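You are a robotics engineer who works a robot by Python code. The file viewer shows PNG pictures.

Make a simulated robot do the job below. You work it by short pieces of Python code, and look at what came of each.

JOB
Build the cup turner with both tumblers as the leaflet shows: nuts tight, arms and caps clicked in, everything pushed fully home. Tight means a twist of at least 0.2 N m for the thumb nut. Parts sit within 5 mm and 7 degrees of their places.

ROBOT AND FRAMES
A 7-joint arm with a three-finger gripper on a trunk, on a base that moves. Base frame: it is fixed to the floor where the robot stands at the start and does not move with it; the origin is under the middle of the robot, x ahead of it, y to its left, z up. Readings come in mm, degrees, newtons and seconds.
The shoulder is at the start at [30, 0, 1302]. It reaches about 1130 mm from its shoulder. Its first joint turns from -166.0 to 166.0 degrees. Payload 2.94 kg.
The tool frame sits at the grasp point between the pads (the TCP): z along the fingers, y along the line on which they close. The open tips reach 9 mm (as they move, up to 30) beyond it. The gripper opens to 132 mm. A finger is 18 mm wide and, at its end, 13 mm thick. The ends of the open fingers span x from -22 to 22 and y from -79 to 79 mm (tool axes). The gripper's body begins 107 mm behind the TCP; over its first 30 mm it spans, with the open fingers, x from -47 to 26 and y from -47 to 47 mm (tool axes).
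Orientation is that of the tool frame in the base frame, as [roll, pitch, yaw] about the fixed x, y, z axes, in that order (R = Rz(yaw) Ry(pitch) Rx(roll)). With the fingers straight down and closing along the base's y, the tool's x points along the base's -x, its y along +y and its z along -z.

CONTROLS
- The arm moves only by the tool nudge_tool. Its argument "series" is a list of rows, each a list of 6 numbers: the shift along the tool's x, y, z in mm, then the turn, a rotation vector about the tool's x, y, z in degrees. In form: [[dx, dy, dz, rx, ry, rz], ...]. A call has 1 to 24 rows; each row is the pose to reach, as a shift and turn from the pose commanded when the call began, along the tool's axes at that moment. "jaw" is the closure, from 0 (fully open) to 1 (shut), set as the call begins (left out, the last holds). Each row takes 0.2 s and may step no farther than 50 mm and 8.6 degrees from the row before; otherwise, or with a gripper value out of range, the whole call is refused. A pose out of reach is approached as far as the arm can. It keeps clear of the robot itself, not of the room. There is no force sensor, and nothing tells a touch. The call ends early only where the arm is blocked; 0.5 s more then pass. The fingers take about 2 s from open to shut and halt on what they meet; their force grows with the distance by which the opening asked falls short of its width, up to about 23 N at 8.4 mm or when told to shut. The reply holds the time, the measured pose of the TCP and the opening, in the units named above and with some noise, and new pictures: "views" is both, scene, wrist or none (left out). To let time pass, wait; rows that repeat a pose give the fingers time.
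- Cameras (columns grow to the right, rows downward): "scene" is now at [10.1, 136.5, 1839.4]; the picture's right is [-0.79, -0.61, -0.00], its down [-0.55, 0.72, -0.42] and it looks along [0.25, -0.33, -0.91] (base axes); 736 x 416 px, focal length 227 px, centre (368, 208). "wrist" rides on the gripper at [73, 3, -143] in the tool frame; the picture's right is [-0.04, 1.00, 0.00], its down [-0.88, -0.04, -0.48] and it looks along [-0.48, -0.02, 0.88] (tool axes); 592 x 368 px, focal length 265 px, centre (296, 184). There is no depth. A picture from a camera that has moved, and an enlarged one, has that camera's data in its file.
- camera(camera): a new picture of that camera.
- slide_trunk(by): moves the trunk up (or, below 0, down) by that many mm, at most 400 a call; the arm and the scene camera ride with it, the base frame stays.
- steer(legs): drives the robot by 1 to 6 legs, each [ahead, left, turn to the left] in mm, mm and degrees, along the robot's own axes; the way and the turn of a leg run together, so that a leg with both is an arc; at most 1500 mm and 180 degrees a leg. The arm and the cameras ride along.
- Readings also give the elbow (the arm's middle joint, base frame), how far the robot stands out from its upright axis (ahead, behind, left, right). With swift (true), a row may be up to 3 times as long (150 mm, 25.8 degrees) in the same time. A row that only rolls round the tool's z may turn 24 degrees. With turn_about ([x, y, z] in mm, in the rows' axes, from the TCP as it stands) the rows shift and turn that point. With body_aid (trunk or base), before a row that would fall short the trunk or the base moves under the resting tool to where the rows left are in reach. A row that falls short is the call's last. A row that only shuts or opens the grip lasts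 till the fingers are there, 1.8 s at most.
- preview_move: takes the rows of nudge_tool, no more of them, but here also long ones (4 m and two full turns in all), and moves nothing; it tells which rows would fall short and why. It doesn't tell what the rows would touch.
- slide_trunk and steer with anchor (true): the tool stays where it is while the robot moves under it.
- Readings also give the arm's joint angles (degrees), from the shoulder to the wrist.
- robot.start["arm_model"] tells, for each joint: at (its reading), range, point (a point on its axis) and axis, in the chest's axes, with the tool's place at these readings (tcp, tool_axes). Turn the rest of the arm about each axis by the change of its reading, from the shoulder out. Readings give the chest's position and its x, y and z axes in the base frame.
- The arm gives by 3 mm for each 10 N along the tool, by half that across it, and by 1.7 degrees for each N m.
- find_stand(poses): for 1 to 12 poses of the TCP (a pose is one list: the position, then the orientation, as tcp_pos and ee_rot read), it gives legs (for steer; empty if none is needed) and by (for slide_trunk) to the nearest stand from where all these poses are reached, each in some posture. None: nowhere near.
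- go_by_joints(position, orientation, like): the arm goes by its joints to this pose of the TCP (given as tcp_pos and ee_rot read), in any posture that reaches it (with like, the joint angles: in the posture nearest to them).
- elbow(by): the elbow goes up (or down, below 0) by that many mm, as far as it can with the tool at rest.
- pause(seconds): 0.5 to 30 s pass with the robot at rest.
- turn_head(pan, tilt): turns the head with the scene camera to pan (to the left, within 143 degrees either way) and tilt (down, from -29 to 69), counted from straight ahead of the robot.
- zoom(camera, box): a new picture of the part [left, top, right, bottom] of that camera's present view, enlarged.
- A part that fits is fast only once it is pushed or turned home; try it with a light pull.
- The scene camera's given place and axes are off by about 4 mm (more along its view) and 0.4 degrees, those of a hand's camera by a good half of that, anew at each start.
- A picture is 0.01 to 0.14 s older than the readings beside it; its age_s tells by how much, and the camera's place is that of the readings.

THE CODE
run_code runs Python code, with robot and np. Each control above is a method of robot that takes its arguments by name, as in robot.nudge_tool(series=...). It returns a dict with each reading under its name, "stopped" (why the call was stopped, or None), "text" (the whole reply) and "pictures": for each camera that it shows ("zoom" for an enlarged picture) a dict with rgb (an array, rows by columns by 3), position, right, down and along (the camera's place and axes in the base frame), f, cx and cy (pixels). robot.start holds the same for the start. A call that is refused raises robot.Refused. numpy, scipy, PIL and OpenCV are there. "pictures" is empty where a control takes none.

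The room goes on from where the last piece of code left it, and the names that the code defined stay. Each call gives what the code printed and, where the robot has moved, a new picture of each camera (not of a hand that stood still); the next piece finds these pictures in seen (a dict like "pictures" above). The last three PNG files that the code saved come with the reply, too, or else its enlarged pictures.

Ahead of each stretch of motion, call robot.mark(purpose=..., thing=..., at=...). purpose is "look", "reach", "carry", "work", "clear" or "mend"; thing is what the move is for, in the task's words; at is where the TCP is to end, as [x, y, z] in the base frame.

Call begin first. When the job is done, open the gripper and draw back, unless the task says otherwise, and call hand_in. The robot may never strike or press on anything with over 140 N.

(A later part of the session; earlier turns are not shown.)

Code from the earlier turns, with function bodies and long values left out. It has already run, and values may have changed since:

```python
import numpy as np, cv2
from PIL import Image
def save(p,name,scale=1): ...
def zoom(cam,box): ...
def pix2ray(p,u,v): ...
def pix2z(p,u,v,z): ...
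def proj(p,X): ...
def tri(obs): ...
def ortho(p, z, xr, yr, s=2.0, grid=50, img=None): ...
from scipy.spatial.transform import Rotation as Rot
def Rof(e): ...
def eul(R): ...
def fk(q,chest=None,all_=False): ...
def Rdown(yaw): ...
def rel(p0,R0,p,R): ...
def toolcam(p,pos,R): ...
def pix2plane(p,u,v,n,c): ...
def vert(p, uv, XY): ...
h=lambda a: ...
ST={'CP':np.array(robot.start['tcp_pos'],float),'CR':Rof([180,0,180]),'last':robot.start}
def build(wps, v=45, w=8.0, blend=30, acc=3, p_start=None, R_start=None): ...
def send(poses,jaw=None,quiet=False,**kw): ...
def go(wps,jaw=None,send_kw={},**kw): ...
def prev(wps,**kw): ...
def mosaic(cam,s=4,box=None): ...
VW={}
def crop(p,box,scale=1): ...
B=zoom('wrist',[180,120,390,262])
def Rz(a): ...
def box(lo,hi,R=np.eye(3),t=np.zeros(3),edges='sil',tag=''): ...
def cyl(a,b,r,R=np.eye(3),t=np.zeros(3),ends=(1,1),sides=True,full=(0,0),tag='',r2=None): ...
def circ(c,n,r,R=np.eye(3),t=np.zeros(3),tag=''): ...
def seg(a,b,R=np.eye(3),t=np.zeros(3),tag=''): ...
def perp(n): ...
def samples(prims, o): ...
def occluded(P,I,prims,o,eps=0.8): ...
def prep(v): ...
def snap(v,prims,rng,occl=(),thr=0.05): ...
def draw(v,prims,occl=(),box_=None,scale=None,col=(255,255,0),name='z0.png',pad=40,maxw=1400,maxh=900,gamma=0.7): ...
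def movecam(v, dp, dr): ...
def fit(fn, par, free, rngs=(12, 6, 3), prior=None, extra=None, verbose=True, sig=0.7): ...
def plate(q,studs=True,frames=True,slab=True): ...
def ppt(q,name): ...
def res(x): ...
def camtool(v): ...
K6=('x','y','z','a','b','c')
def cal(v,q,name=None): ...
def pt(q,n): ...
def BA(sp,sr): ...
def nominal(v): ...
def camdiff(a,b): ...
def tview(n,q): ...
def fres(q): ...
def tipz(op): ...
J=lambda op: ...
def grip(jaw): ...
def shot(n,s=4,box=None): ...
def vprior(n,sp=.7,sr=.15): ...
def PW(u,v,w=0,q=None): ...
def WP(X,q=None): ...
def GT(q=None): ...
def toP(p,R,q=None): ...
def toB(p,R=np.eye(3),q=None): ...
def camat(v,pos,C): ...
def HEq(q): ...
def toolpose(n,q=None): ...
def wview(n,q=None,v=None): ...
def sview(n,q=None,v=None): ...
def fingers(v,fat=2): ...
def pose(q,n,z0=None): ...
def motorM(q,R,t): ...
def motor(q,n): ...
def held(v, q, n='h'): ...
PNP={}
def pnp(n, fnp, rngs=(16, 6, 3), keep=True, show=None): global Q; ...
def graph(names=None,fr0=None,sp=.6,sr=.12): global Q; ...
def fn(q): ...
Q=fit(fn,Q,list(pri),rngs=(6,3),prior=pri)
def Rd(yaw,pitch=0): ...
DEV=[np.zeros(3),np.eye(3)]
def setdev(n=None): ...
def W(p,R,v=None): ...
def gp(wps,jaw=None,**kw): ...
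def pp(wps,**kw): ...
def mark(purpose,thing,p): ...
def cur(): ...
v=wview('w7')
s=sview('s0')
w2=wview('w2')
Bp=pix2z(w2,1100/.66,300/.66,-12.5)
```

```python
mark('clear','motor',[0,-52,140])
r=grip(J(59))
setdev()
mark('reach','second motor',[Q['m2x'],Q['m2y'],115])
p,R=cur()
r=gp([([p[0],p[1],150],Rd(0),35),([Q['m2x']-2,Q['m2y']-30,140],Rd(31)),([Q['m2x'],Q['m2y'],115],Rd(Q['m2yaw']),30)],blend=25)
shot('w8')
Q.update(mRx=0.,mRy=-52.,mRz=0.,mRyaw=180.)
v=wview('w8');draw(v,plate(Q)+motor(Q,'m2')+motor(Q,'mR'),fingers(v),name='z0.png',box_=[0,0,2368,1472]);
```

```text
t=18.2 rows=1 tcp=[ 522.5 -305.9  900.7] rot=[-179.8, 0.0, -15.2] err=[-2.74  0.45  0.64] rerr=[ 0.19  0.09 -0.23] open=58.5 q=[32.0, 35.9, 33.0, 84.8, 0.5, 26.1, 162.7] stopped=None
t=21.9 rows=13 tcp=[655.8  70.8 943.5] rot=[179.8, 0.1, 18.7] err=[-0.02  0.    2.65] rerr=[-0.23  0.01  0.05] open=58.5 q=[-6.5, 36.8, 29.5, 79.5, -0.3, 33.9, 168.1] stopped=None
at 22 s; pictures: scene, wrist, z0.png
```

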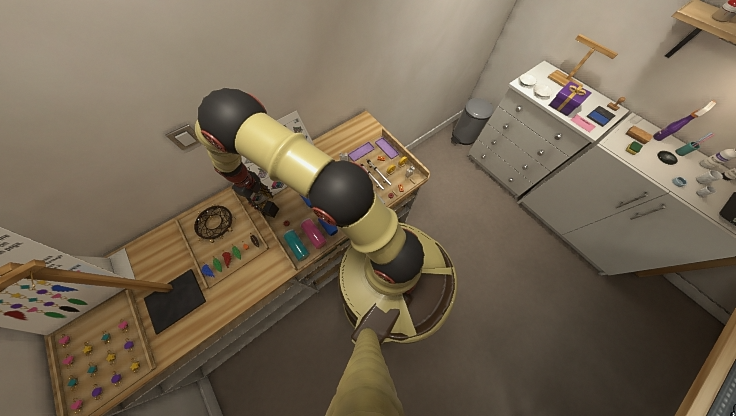

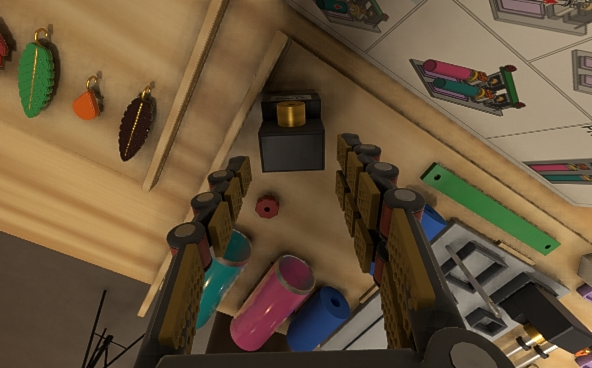

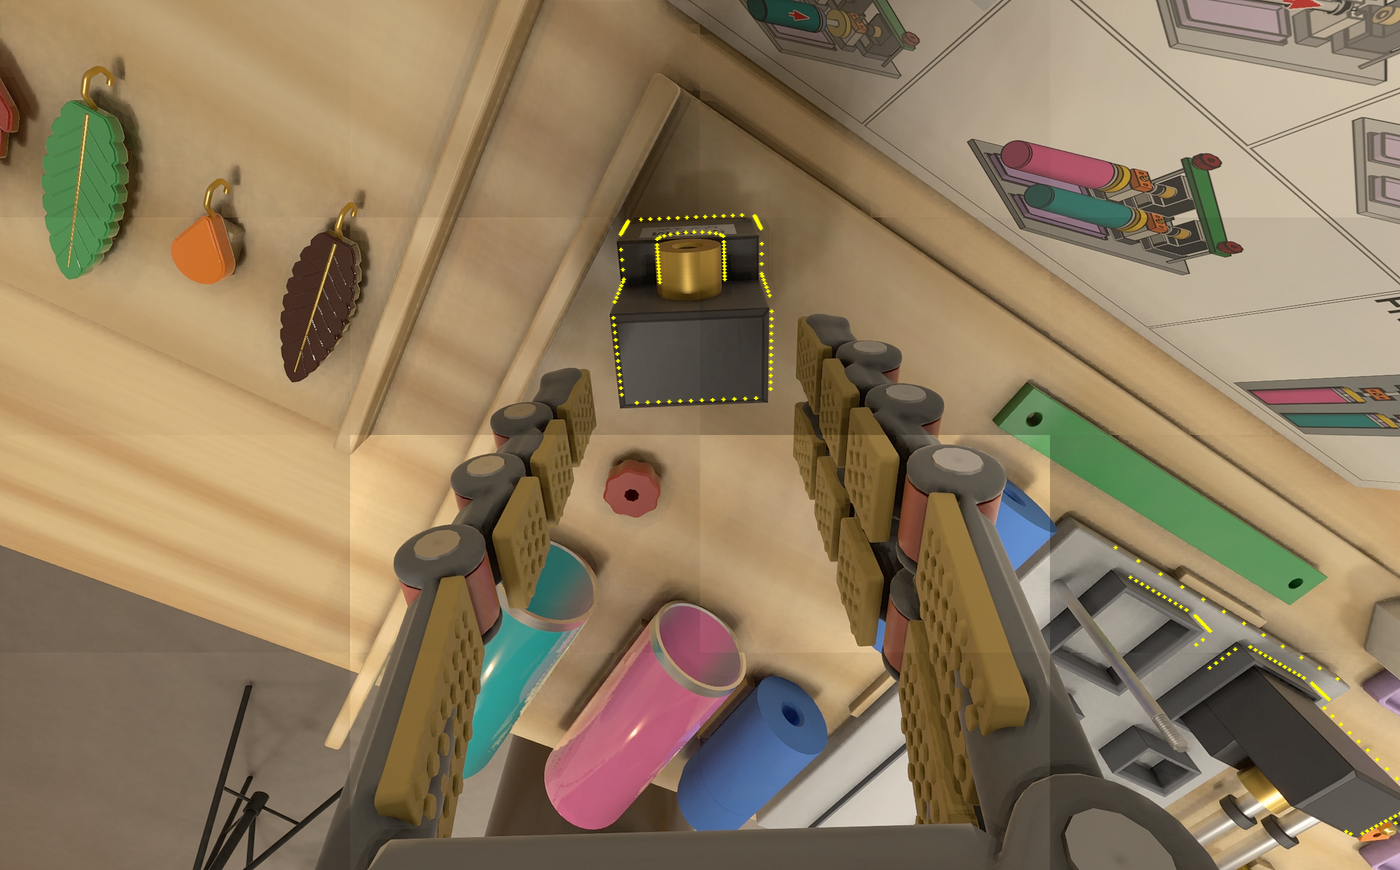

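```python
def tview(n,q=None):
    q=Q if q is None else q
    return camat(VW[n],*HEq(q))
t_=tview('w8');k=2368/1400
for uv,x in (((958,460),24),((1105,850),27),((905,393),24),((870,347),24),((440,545),11),((485,465),11),((520,410),11)): print(pix2plane(t_,uv[0]*k,uv[1]*k,[1,0,0],x))
def fingers(v,fat=1.5):
    p,R=v['tp'],v['tR'];op=v['read']['opening'];h_=op/2;z=tipz(op);L=[]
    for x0,sg in ((0,-1),(13,1),(-13,1)):
        ys=sorted([sg*(h_-fat),sg*(h_+13+fat)]);L.append(box([x0-9-fat,ys[0],z-84],[x0+9+fat,ys[1],z+fat],R,p,'none'))
        for dz,rr in ((-30,8.5),(-56,9),(-86,10)): L.append(cyl([x0-11,sg*(h_+10.5),z+dz],[x0+12,sg*(h_+10.5),z+dz],rr+fat,R,p,ends=(0,0),sides=False))
        L.append(cyl([x0,sg*(h_+9),z-86],[x0,sg*28,-122],11+fat,R,p,ends=(0,0),sides=False))
    L.append(box([-47,-47,-140],[26,47,-108],R,p,'none'));return L
Q['bt']=12.7
pnp('w8',lambda v,q:(plate(q)+motor(q,'mR'),fingers(v)),rngs=(12,6,3))
graph()
def fn(q):
    v=wview('w8',q);v2=wview('w2',q);v4=wview('w4',q);return [(v,motor(q,'m2'),fingers(v)),(v2,motor(q,'m2')+motor(q,'m1'),fingers(v2)),(v4,motor(q,'m2')+motor(q,'m1'),fingers(v4))]
pri={k:2. for k in ['m2x','m2y','m2yaw','m1x','m1y','m1yaw','md','mW','mH','mf','mfh','ah','sl','sr','bt']}
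Q=fit(fn,Q,list(pri),rngs=(10,5,3),prior=pri)
v=wview('w8');draw(v,plate(Q)+motor(Q,'m2')+motor(Q,'mR'),fingers(v),name='z0.png',box_=[900,300,2368,1472]);
```

```text
[ 24.    42.78 -58.61]
[  27.     31.17 -117.64]
[ 24.    41.97 -33.1 ]
[24.   41.46 -7.55]
[ 11.   -41.74 -58.5 ]
[ 11.   -42.03 -32.24]
[ 11.   -41.32  -6.38]
n,med: [(165, 0.57)]
w8x=1.33(0.24), w8y=-1.11(0.36), w8z=-1.16(0.70), w8a=-0.43(0.08), w8b=0.00(0.05), w8c=0.04(0.03)
{'gx': 538.95, 'gy': -256.55, 'gz': 825.55, 'ga': 0.06, 'gb': 0.01, 'gc': -14.72, 'wx': 0.92, 'wy': -2.18, 'wa': 0.35, 'wb': 0.33, 'wc': -0.07, 'hw0': 66.23, 'hw2': 38.75, 'tzw0': 3.12, 'tzw2': 21.58} [  75.33    4.03 -142.79]
w0 [ 0.38  0.49 -0.85  0.01  0.03 -0.08] [-292.01 -316.09  254.47] -165
w1 [-0.02  0.4   0.03  0.05  0.05 -0.16] [-128.19   20.21  174.44] 180
w2 [-0.76  0.59 -0.06 -0.04  0.09  0.07] [-10.78 263.34 129.13] 165
w4 [-0.37  0.47  0.1  -0.07 -0.02 -0.04] [-74.59 243.09  64.3 ] 167
w5 [-0.11 -1.12  0.25  0.01 -0.05  0.12] [  0.33 -53.77 130.05] 0
w6 [ 0.11 -0.51  0.28  0.03  0.07  0.17] [ -0.24 -51.5   85.81] 0
w8 [ 0.76 -0.32  0.26 -0.19 -0.04  0.  ] [ 30.61 346.09 115.23] 33
n,med: [(128, 0.62), (171, 0.38), (117, 0.26)]
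m2x=28.97(0.04), m2y=346.14(0.03), m2yaw=32.73(0.05), m1x=-75.15(0.03), m1y=243.19(0.02), m1yaw=-13.23(0.06), md=33.73(0.06), mW=51.89(0.03), mH=73.94(0.14), mf=32.36(0.07), mfh=35.00(0.40), ah=48.69(0.17), sl=33.13(0.06), sr=11.50(0.03), bt=12.89(0.12)
at 22 s; pictures: z0.png
```

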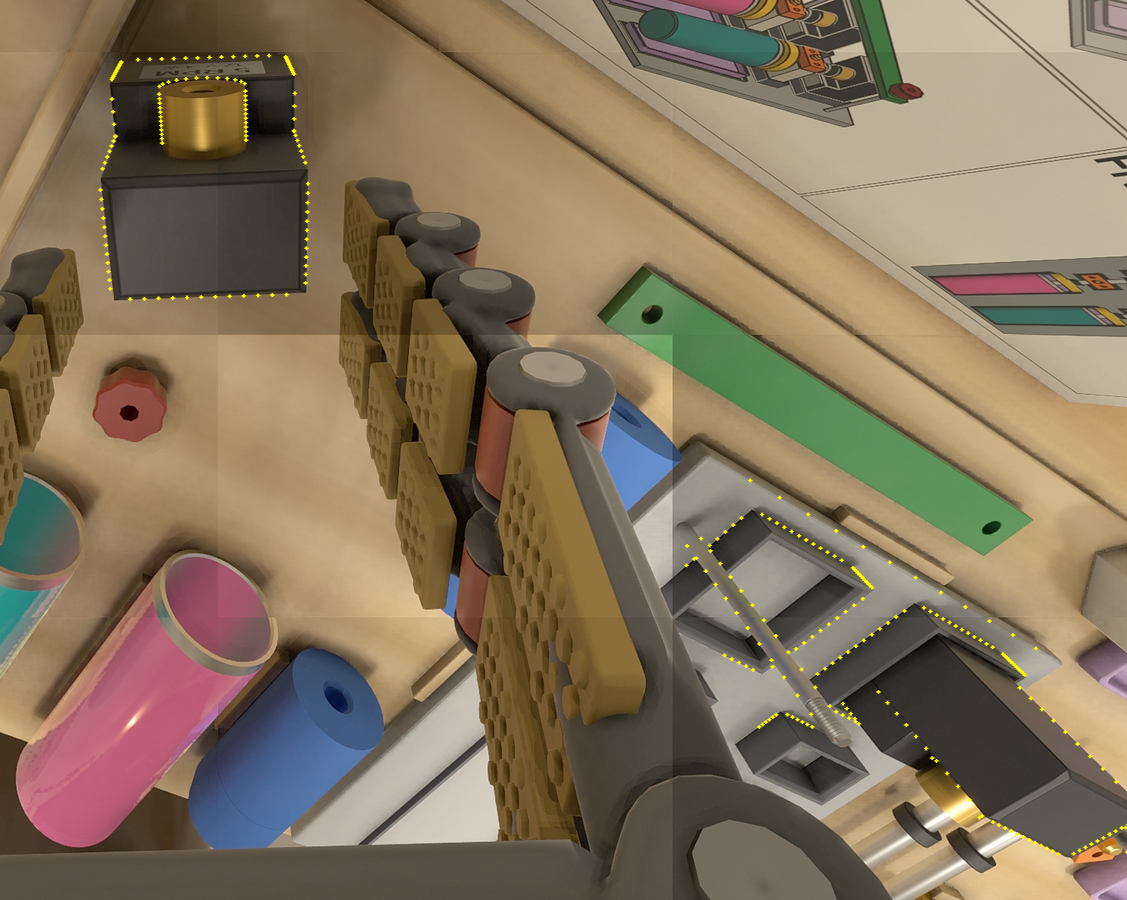

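```python
PNP.pop('w8');graph()
Q.update(md=34,mW=51.8,mH=72.3,mf=33,mfh=35,ah=47.5,sl=33.1,sr=11.5,bt=12.7);Q.update({'w8'+k:0. for k in K6})
def fn(q):
    v=wview('w8',q);return [(v,motor(q,'m2'),fingers(v))]
pri={k:2. for k in ['m2x','m2y','m2yaw']};pri.update(w8z=(0,.6),w8a=(0,.1),w8b=(0,.1))
Q=fit(fn,Q,list(pri),rngs=(10,5,3),prior=pri)
setdev('w8')
r=gp([([Q['m2x'],Q['m2y'],100],Rd(Q['m2yaw']),10),([Q['m2x'],Q['m2y'],64.3],Rd(Q['m2yaw']),18)],jaw=J(66))
r=grip(1.0)
shot('w9')
Q.update(hx=0,hy=0,hz=-77,hyaw=0,hro=0,hpi=0)
def fn(q):
    v=wview('w9',q);return [(v,motorM(q,*held(v,q)),fingers(v))]
pri=dict(hx=1,hy=1,hz=.5,hyaw=1,hro=.3,hpi=.3);Q=fit(fn,Q,list(pri),rngs=(8,3),prior=pri)
v,pr,oc=fn(Q)[0];draw(v,pr,oc,name='z0.png',pad=150);
```

```text
{'gx': 539.04, 'gy': -256.79, 'gz': 825.73, 'ga': 0.02, 'gb': -0.0, 'gc': -14.79, 'wx': 1.14, 'wy': -2.01, 'wa': 0.36, 'wb': 0.26, 'wc': -0.05, 'hw0': 66.11, 'hw2': 38.68, 'tzw0': 2.75, 'tzw2': 21.18} [  75.17    4.24 -142.87]
w0 [ 0.18  0.58 -0.74  0.05  0.04 -0.07] [-291.94 -316.3   254.23] -165
w1 [-0.02  0.45  0.1   0.06  0.04 -0.17] [-128.33   20.2   174.36] -180
w2 [-0.49  0.51 -0.12 -0.03  0.06  0.06] [-10.94 263.37 129.07] 165
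w4 [-0.11  0.43  0.06 -0.06 -0.04 -0.05] [-74.75 243.12  64.25] 167
w5 [ 0.11 -1.29  0.33 -0.05 -0.04  0.1 ] [  0.49 -53.82 129.91] 0
w6 [ 0.33 -0.67  0.37 -0.03  0.07  0.15] [ -0.08 -51.52  85.68] 0
n,med: [(128, 0.39)]
m2x=27.20(0.11), m2y=346.09(0.09), m2yaw=33.48(0.09), w8z=0.27(0.14), w8a=-0.18(0.06), w8b=-0.04(0.06)
t=23.6 rows=5 tcp=[651.9  71.8 891.5] rot=[-179.7, -0.1, 18.6] err=[-1.76  0.91  1.63] rerr=[ 0.11  0.01 -0.09] open=65.8 q=[-6.3, 42.1, 29.3, 78.3, 0.8, 29.9, 167.0] stopped=None
t=24.8 rows=1 tcp=[650.9  72.1 889.9] rot=[-179.7, 0.0, 18.6] err=[-2.76  1.21  0.03] rerr=[ 0.08  0.11 -0.09] open=51.8 q=[-6.4, 42.2, 29.3, 78.2, 0.7, 30.0, 167.1] stopped=None
n,med: [(101, 0.45)]
hx=0.86(0.06), hy=0.01(0.08), hz=-76.39(0.15), hyaw=-0.24(0.11), hro=-0.03(0.08), hpi=-0.20(0.11)
at 25 s; pictures: scene, wrist, z0.png
```

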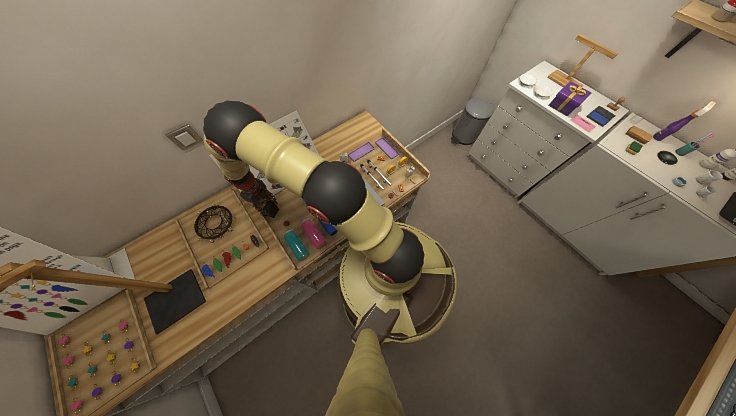

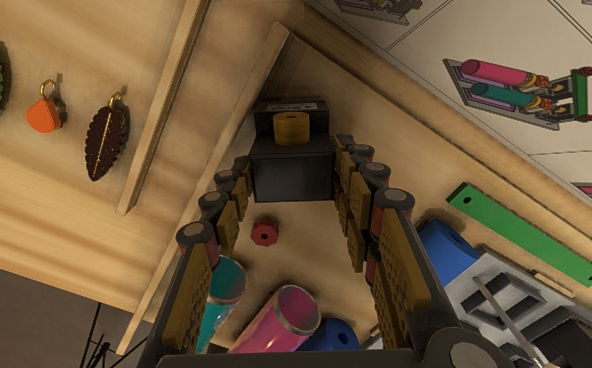

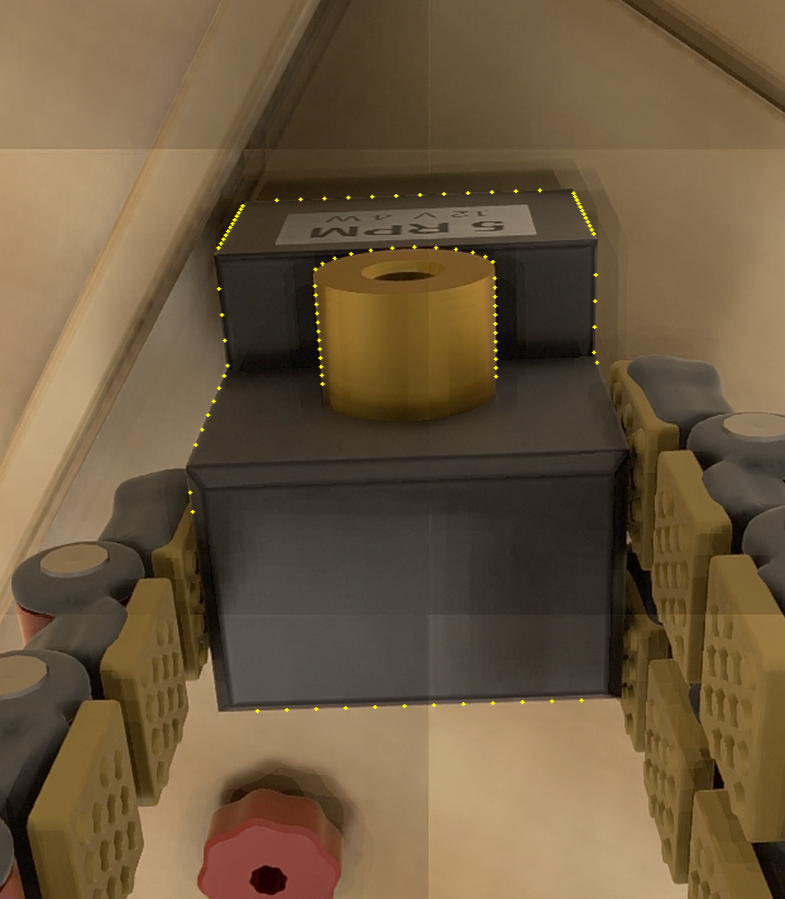

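```python
mark('carry','second motor',[0,52,77])
p,R=cur();setdev()
wps=[([p[0]-2,p[1]-3,125],Rd(36),40),([5,270,190],Rd(85)),([0,62,190],Rd(168)),([0.7,52,140],Rd(180)),([0.7,52,105],Rd(180),22)]
pp(wps,w=8.4,blend=35)
r=gp(wps,w=8.4,blend=35)
shot('w10')
pnp('w10',lambda v,q:(plate(q),fingers(v)+motorM(q,*held(v,q))+motor(q,'mR')),rngs=(12,6,3))
v=wview('w10');draw(v,plate(Q)+motorM(Q,*held(v,Q))+motor(Q,'mR'),fingers(v),name='z0.png',box_=[300,150,1900,1100]);print(held(v,Q)[1],eul(held(v,Q)[0]))
```

```text
22 every row is in reach
t=30.4 rows=22 tcp=[ 551.2 -205.8  932.6] rot=[179.9, -0.2, 165.0] err=[-1.77  0.92  1.85] rerr=[ 0.13  0.17 -0.21] open=51.8 q=[21.7, 30.8, 33.5, 89.1, 0.2, 26.6, -7.0] stopped=None
n,med: [(257, 0.16)]
w10x=0.53(0.08), w10y=0.79(0.09), w10z=-0.47(0.10), w10a=0.01(0.05), w10b=0.11(0.04), w10c=-0.16(0.01)
[ 0.23 52.79 28.14] [ -0.03  -0.31 179.6 ]
at 30 s; pictures: scene, wrist, z0.png
```

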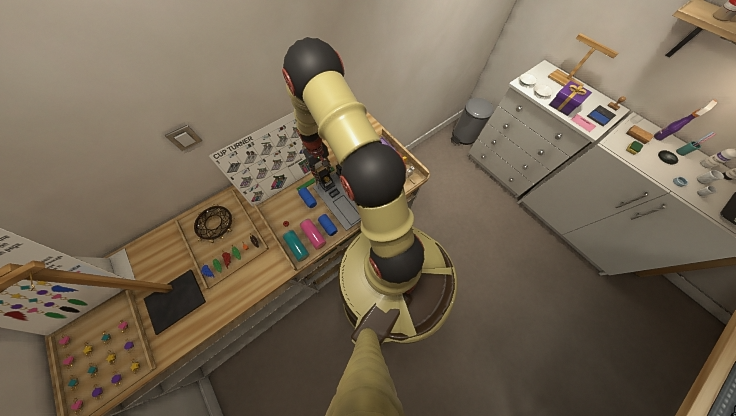

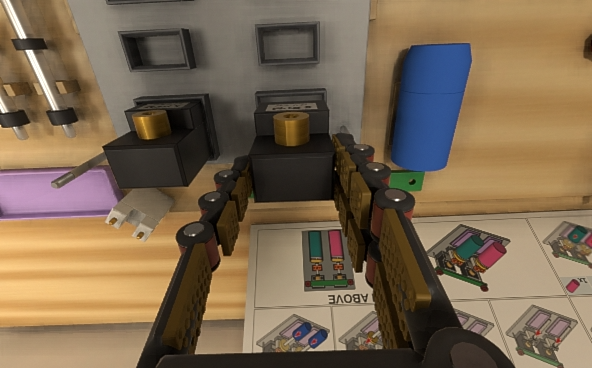

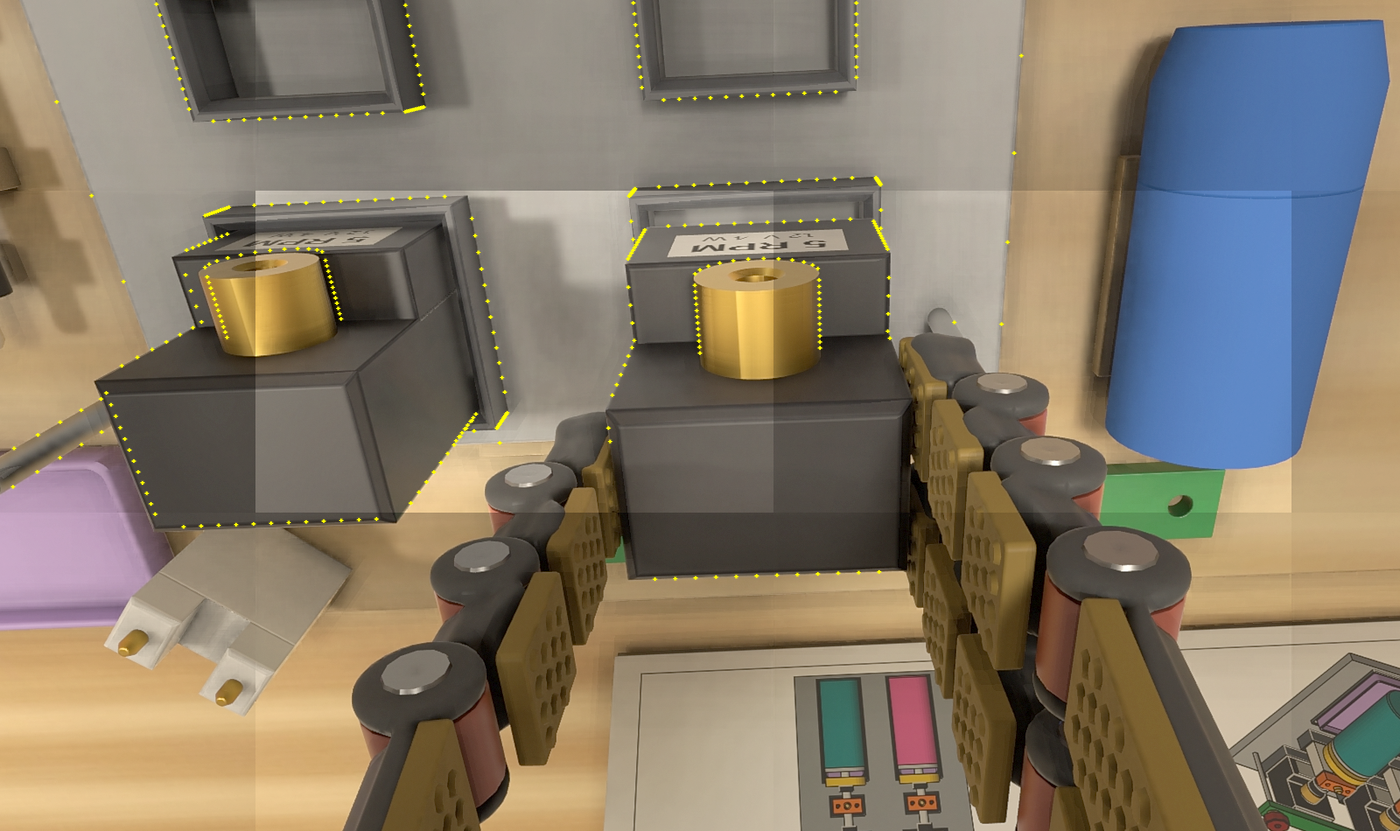

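```python
setdev('w10')
r=gp([([0.8,52.0,76.6+14],Rd(180.2),12),([0.8,52.0,76.6-1.5],Rd(180.2),7)])
shot('w11');Q.update({'w11'+k:Q['w10'+k] for k in K6})
pnp('w11',lambda v,q:(plate(q),fingers(v)+motorM(q,*held(v,q))+motor(q,'mR')),rngs=(12,6,3),keep=False)
v=wview('w11');print(held(v,Q)[1],eul(held(v,Q)[0]))
k=2368/1400
for n,L in (('w5',[(75,126),(637,99),(640,165),(104,189),(117,157),(608,133)]),):
    for uv in L: print(pix2z(wview(n),uv[0]*k,uv[1]*k,-4.7))
print(tri([(wview('w5'),608*k,133*k),(wview('w1',v=B),659/2.5,774/2.5),(wview('w2'),283/.66,633/.66)]))
```

```text
t=31.6 rows=5 tcp=[ 551.3 -207.   904.1] rot=[-179.8, 0.0, 165.8] err=[-1.06  0.36  2.78] rerr=[-0.18  0.15  0.23] open=51.8 q=[21.6, 33.4, 34.5, 87.7, -0.4, 24.1, -6.8] stopped=None
n,med: [(234, 0.14)]
w11x=0.09(0.06), w11y=0.69(0.06), w11z=2.02(0.09), w11a=-0.32(0.05), w11b=-0.08(0.04), w11c=-0.03(0.01)
[-0.24 51.45  1.2 ] [   0.3    -0.01 -179.91]
[ 76.35 188.2   -4.7 ]
[ 77.26 -34.59  -4.7 ]
[ 53.56 -33.79  -4.7 ]
[ 52.99 188.05  -4.7 ]
[ 64.68 176.98  -4.7 ]
[ 65.78 -22.02  -4.7 ]
(array([ 65.23, -21.83,  -6.53]), [0.5, 0.3, 0.5])
at 32 s; pictures: scene, wrist, 299_zoom.png, 300_zoom.png, 301_zoom.png
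```

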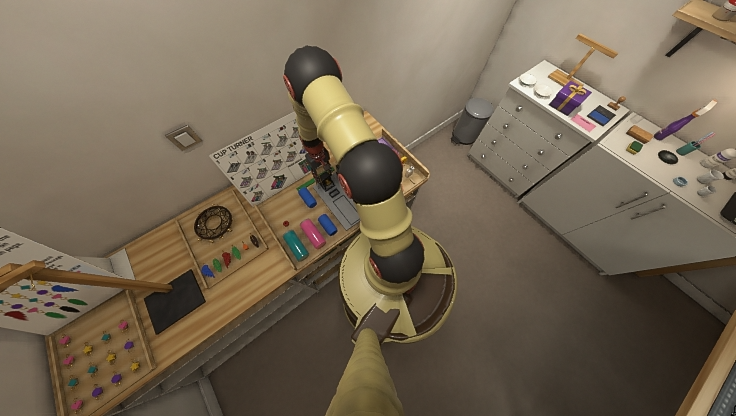

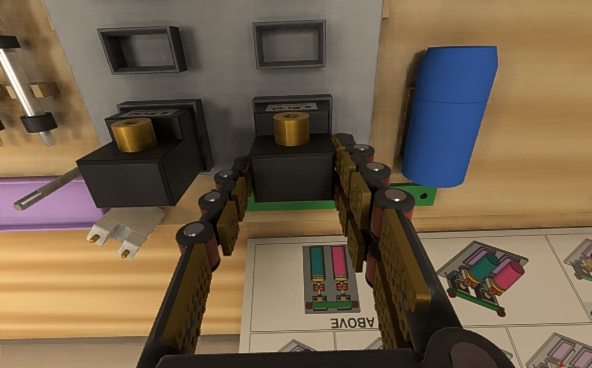

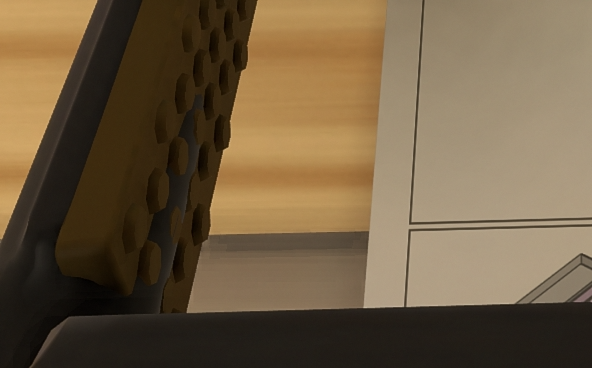

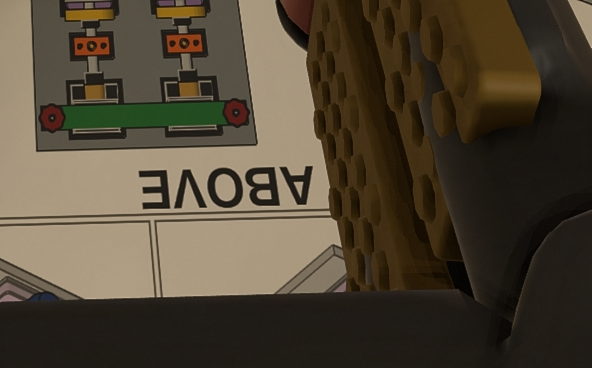

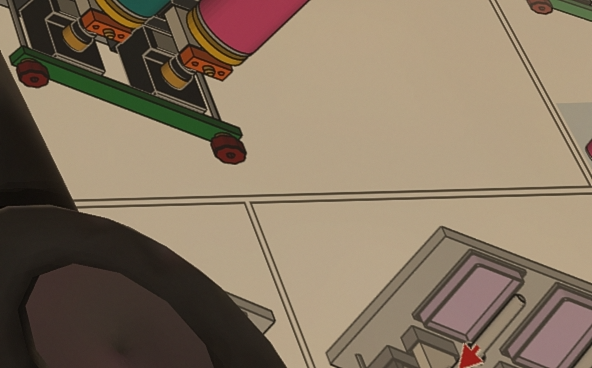

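```python
mark('clear','second motor',[0,52,140])
r=grip(J(59))
Q.update(ox=0.,oy=0.,oc=0.)
def tooloff(q): return Rz(q['oc']),np.array([q['ox'],q['oy'],0.])
def toolpose(n,q=None):
    q=Q if q is None else q
    p,R=toP(VW[n]['CP'],VW[n]['CR'],q);Ro,to=tooloff(q);p=p+R@to;R=R@Ro
    return p+np.array([q.get(n+k,0) for k in 'xyz']),Rot.from_rotvec(np.radians([q.get(n+k,0) for k in 'abc'])).as_matrix()@R
def W(p,R,v=None):
    Ro,to=tooloff(Q);R=DEV[1].T@R@Ro.T;a=toB(np.array(p,float)-DEV[0]-R@to,R);return a if v is None else a+(v,)
def cur():
    p,R=toP(ST['CP'],ST['CR']);Ro,to=tooloff(Q);return p+R@to+DEV[0],DEV[1]@R@Ro
GF=['gx','gy','gz','ga','gb','gc','wx','wy','wa','wb','wc','hw0','hw2','tzw0','tzw2','ox','oy']
graph(fr0=GF)
def barM(q,R,t):
    # long axis along local x
    return [box([-q['bL']/2,-q['bW']/2,0],[q['bL']/2,q['bW']/2,q['bH']],R,t,tag='')]+[circ([s*q['bs'],0,q['bH']],[0,0,1],q['br'],R,t) for s in (1,-1)]
def foamocc(): return [cyl([-68,165,15],[42,165,15],29,ends=(0,0),sides=False)]
Q.update(barx=64.6,bary=77.5,baryaw=90.2,bL=224,bW=24,bH=7,bs=100,br=3.7)
def fn(q):
    L=[]
    for n in ('w1','w2','w5','w6'):
        v=wview(n,q);L.append((v,barM(q,*pose(q,'bar')),fingers(v)+foamocc()+plate(q)))
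    return L
pri={k:2. for k in ['barx','bary','baryaw','bL','bW','bH','bs','br','bt']}
Q=fit(fn,Q,list(pri),rngs=(8,4,2),prior=pri)
ims=[draw(*a,name=None,maxh=400)['drawn'] for a in (fn(Q)[0],fn(Q)[2])]
def stack(ims,name='z0.png'):
    w=max(i.shape[1] for i in ims);Image.fromarray(np.vstack([np.pad(i,((0,4),(0,w-i.shape[1]),(0,0))) for i in ims])).save(name)
stack(ims)
```

```text
t=32.6 rows=1 tcp=[ 549.7 -207.2  903. ] rot=[-179.8, 0.0, 165.8] err=[-2.66  0.16  1.68] rerr=[-0.18  0.15  0.23] open=58.4 q=[21.6, 33.5, 34.5, 87.6, -0.4, 24.0, -6.9] stopped=None
{'gx': 539.02, 'gy': -256.64, 'gz': 826.07, 'ga': 0.0, 'gb': -0.02, 'gc': -14.83, 'wx': 1.16, 'wy': -1.54, 'wa': 0.35, 'wb': 0.22, 'wc': -0.01, 'hw0': 65.73, 'hw2': 38.45, 'tzw0': 1.72, 'tzw2': 20.03, 'ox': 0.5, 'oy': 0.97} [  74.75    4.23 -143.09]
w0 [ 0.08  0.3  -0.62  0.03  0.03 -0.06] [-292.38 -316.2   254.02] -165
w1 [-0.02 -0.06  0.14  0.04  0.03 -0.17] [-128.73   20.37  174.12] -180
w2 [-0.52 -0.13 -0.11 -0.04  0.04  0.07] [-11.31 263.62 128.82] 165
w4 [-0.1  -0.15  0.13 -0.06 -0.05 -0.05] [-75.12 243.39  64.08] 167
w5 [-0.07 -0.39  0.36 -0.03 -0.05  0.11] [  0.95 -54.06 129.58] 0
w6 [ 0.15  0.3   0.43 -0.03  0.07  0.16] [  0.36 -51.69  85.39] 0
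w10 [ 0.48  0.12 -0.33  0.    0.05 -0.14] [  0.72  52.93 104.34] 180
n,med: [(67, 0.38), (104, 0.23), (109, 0.38), (108, 0.37)]
barx=64.88(0.01), bary=78.48(0.02), baryaw=90.15(0.01), bL=223.51(0.06), bW=23.82(0.04), bH=7.56(0.13), bs=99.97(0.03), br=3.78(0.02), bt=13.81(0.12)
at 33 s; pictures: scene, wrist, z0.png
```

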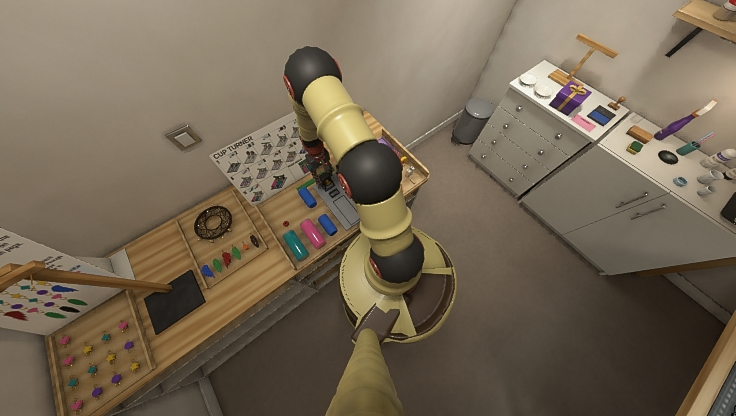

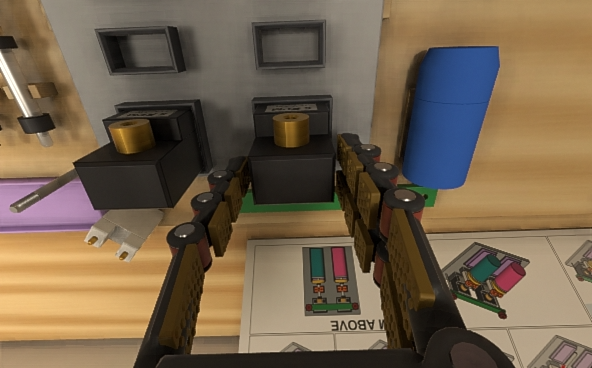

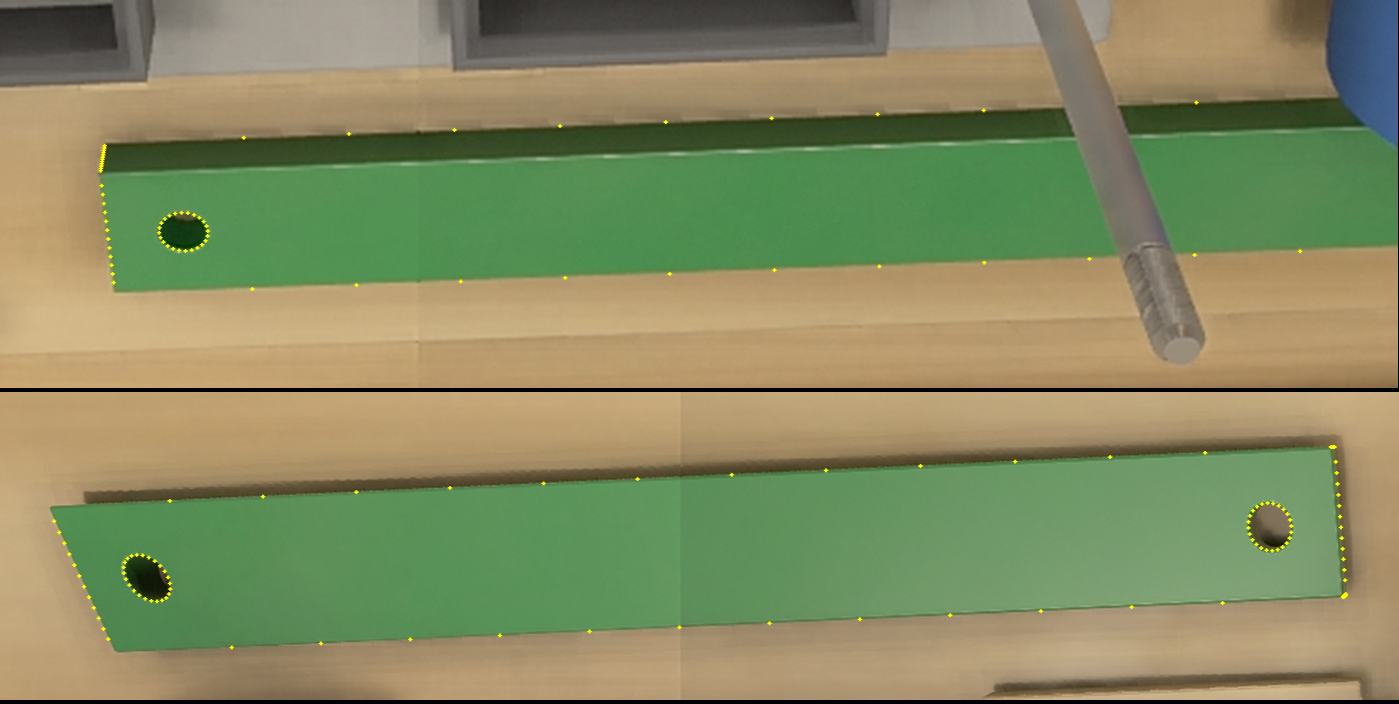

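```python
Q.update(bt=13.9,bL=223.8,bW=23.9,bH=7.8,mH=72.8,ah=48,mfh=35.5)
def tipz(op): return float(np.interp(op,[0,12,24,36,50,60,77,90,100,115,132],[20.5,21.9,22.7,22.9,22.6,21.9,20.0,17.3,14.6,9.7,1.7]))
setdev('w10');p,R=cur();setdev()
mark('reach','green bar',[Q['barx'],Q['bary'],10.4])
r=gp([([p[0],p[1],135],Rd(180),32),([35,64,138],Rd(135)),([Q['barx'],Q['bary'],122],Rd(Q['baryaw']))],blend=20,w=8.4)
shot('w12');Q.update(mLx=0.,mLy=52.,mLz=0.,mLyaw=180.)
def stat(q): return motor(q,'mL')+motor(q,'mR')
pnp('w12',lambda v,q:(plate(q),fingers(v)+stat(q)),rngs=(12,6,3))
def fn(q):
    v=wview('w12',q);return [(v,barM(q,*pose(q,'bar'))+stat(q),fingers(v)+foamocc()+plate(q))]
pri={k:2. for k in ['barx','bary','baryaw','mLx','mLy','mLyaw','mRx','mRy','mRyaw','mH']}
Q=fit(fn,Q,list(pri),rngs=(8,4,2),prior=pri)
v,pr,oc=fn(Q)[0];draw(v,pr+plate(Q),oc,name='z0.png',box_=[0,0,2368,1472]);
```

```text
t=35.8 rows=14 tcp=[ 619.3 -195.7  950.6] rot=[179.8, 0.0, 75.2] err=[-1.41  1.9   2.51] rerr=[-0.05 -0.17 -0.12] open=58.4 q=[18.6, 35.1, 29.8, 81.2, 0.2, 33.4, 86.1] stopped=None
n,med: [(325, 0.3)]
w12x=-0.89(0.05), w12y=0.91(0.06), w12z=0.02(0.14), w12a=-0.13(0.03), w12b=-0.19(0.02), w12c=-0.31(0.01)
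n,med: [(148, 0.27)]
barx=64.53(0.03), bary=78.57(0.04), baryaw=90.13(0.02), mLx=-0.94(0.06), mLy=50.77(0.07), mLyaw=179.65(0.17), mRx=-0.31(0.22), mRy=-54.95(0.24), mRyaw=179.36(0.53), mH=71.86(0.18)
at 36 s; pictures: scene, wrist, z0.png
```

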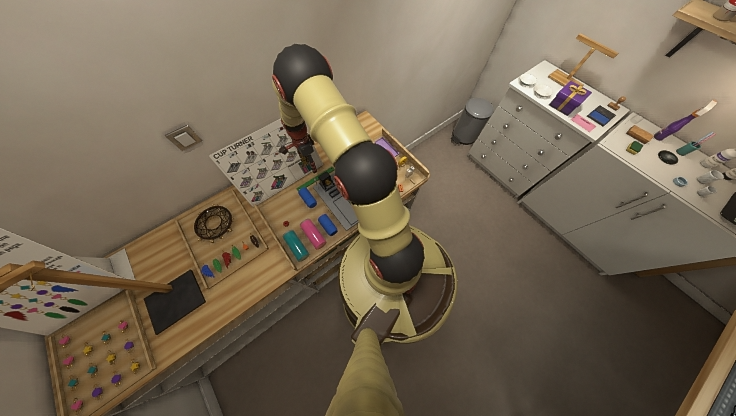

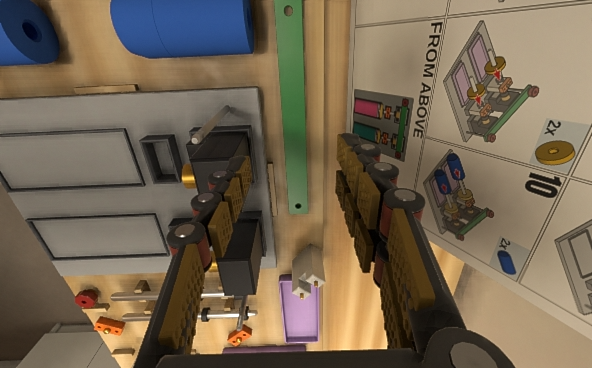

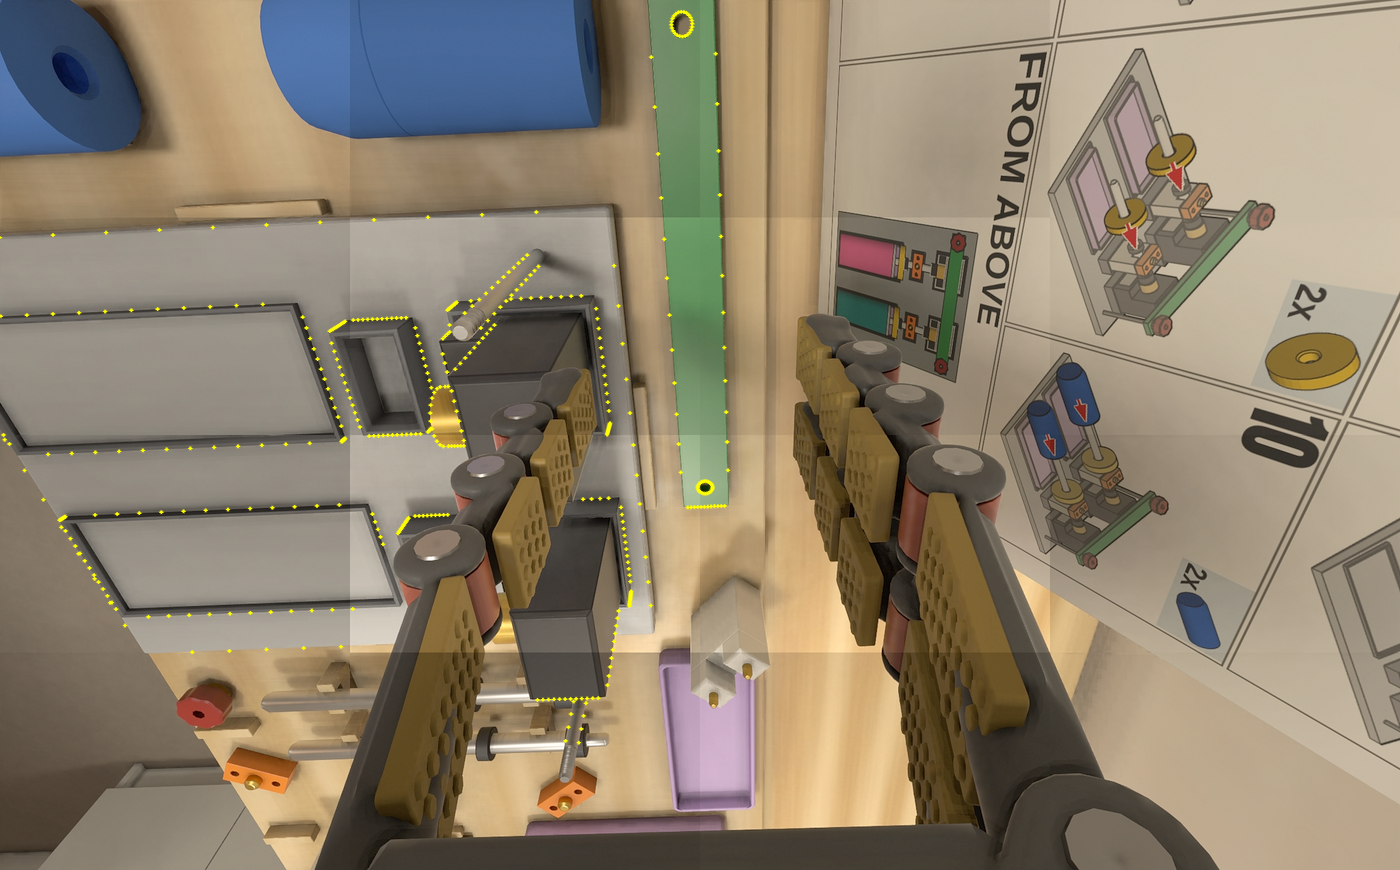

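```python
setdev('w12');bx,by,bya=Q['barx'],Q['bary'],Q['baryaw']
r=gp([([bx+1,by,102],Rd(bya),6),([bx,by,35],Rd(bya),25),([bx,by,10.6],Rd(bya),10)],jaw=J(33),blend=5)
shot('w13');Q.update({'w13'+k:Q['w12'+k] for k in K6})
pnp('w13',lambda v,q:(plate(q),fingers(v)+stat(q)),rngs=(12,6,3))
v=wview('w13');print(v['tp'],eul(v['tR']));draw(v,barM(Q,*pose(Q,'bar'))+plate(Q),fingers(v)+stat(Q),name='z0.png',box_=[0,0,2368,1472]);
```

```text
t=38.0 rows=10 tcp=[ 619.3 -197.6  839.6] rot=[-179.8, 0.0, 75.6] err=[-1.77  0.95  2.92] rerr=[-0.12  0.07 -0.01] open=32.6 q=[18.7, 46.7, 31.9, 74.2, 0.4, 27.1, 85.4] stopped=None
n,med: [(141, 0.45)]
w13x=-0.99(0.11), w13y=1.28(0.07), w13z=0.82(0.19), w13a=-0.07(0.02), w13b=-0.01(0.04), w13c=-0.10(0.02)
[64.42 78.94 11.4 ] [-179.83   -0.06   90.34]
at 38 s; pictures: scene, wrist, z0.png
```

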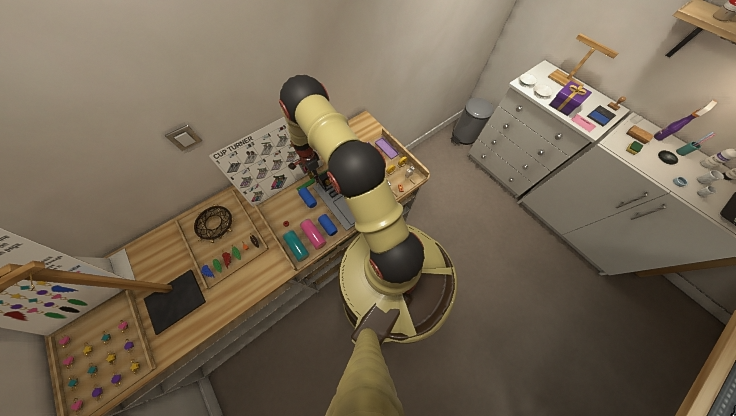

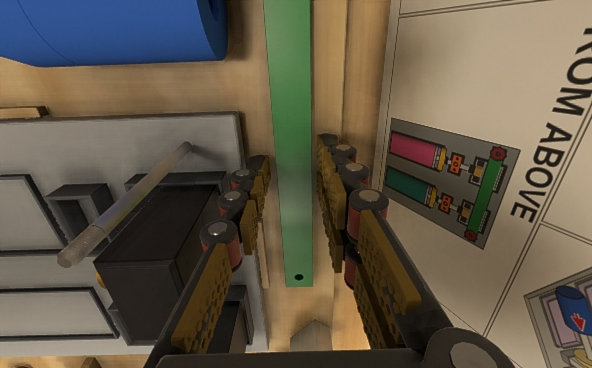

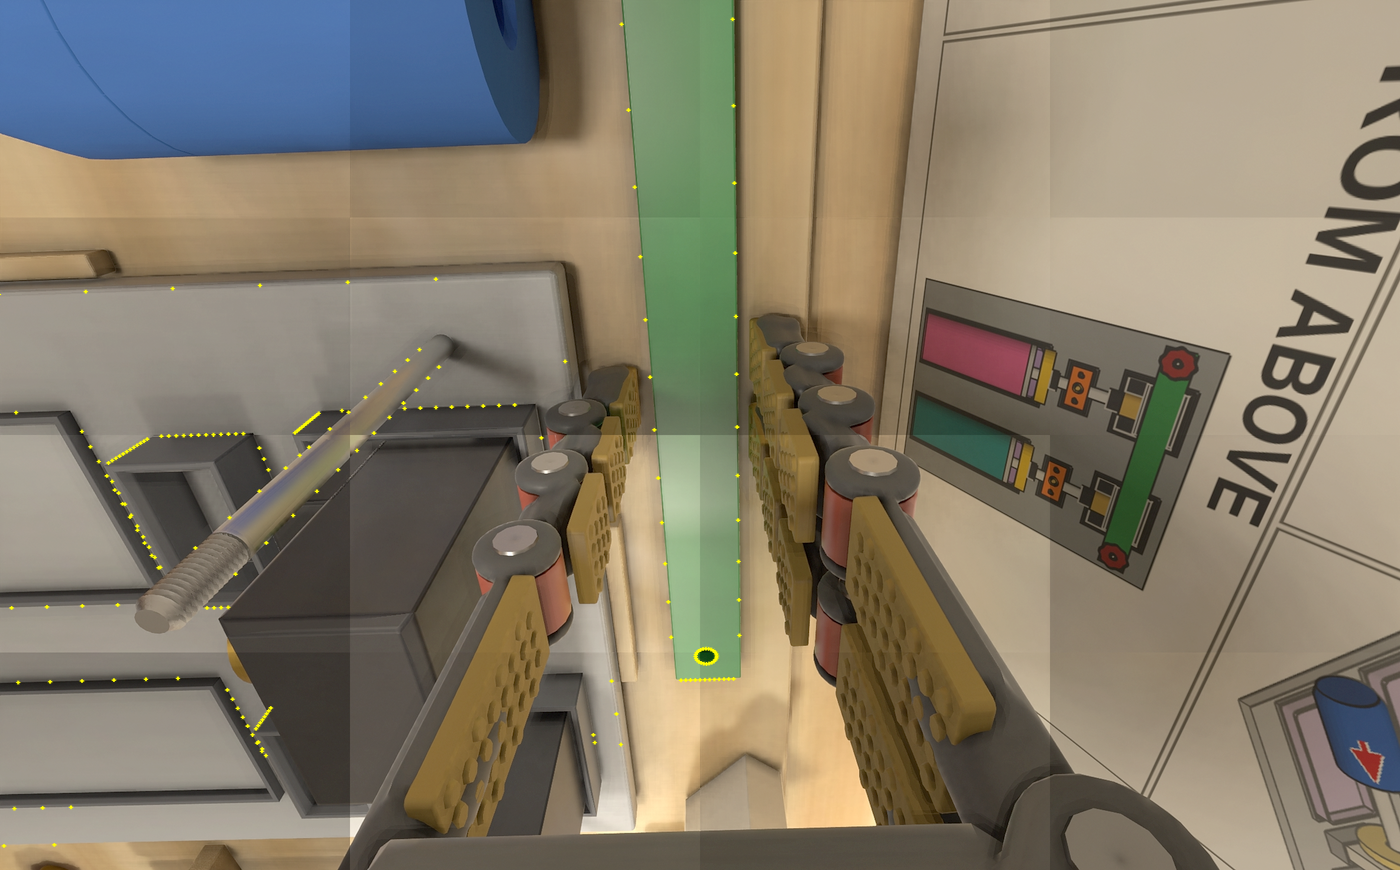

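```python
r=grip(1.0)
shot('w14');Q.update({'w14'+k:Q['w13'+k] for k in K6})
pnp('w14',lambda v,q:(plate(q),fingers(v)+stat(q)),rngs=(12,6,3))
v=wview('w14');print(v['tp'],eul(v['tR']))
Q.update(hx=0,hy=0,hz=-Q['bt']-v['tp'][2],hyaw=0,hro=0,hpi=0)
def fn(q):
    v=wview('w14',q);return [(v,barM(q,*held(v,q)),fingers(v))]
pri=dict(hx=2,hy=1,hz=.3,hyaw=1,hro=.3,hpi=.1);Q=fit(fn,Q,list(pri),rngs=(8,3),prior=pri)
v=wview('w13');k=2368/1400
for uv in ((153,620),(228,553)): print(vert(v,(uv[0]*k,uv[1]*k),np.array([0,100.,0])))
Z=zoom('wrist',[45,200,135,280]);c=wview('w14',v=Z)
for w_ in range(80,101,2): 
    a_=proj(c,[0,100,w_]);cv2.circle(Z['rgb'],(int(a_[0]),int(a_[1])),2,(255,0,0) if w_%10 else (0,0,255),-1)
save(Z,'z0.png',2)
```

```text
t=39.2 rows=1 tcp=[ 618.9 -198.1  839.2] rot=[-179.9, 0.0, 75.6] err=[-2.17  0.45  2.52] rerr=[-0.15 -0.03 -0.01] open=24.0 q=[18.7, 46.7, 31.9, 74.2, 0.4, 27.0, 85.4] stopped=None
n,med: [(138, 0.36)]
w14x=-1.46(0.09), w14y=0.56(0.06), w14z=0.23(0.16), w14a=-0.08(0.02), w14b=-0.09(0.03), w14c=-0.08(0.01)
[63.95 78.21 10.81] [-179.9    -0.05   90.36]
n,med: [(54, 0.2)]
hx=-0.01(0.31), hy=0.08(0.04), hz=-24.84(0.23), hyaw=-0.16(0.02), hro=0.04(0.26), hpi=-0.10(0.09)
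[ -0.04 100.06  97.55]
[ 0.2  99.74 84.3 ]
at 39 s; pictures: scene, wrist, z0.png
```

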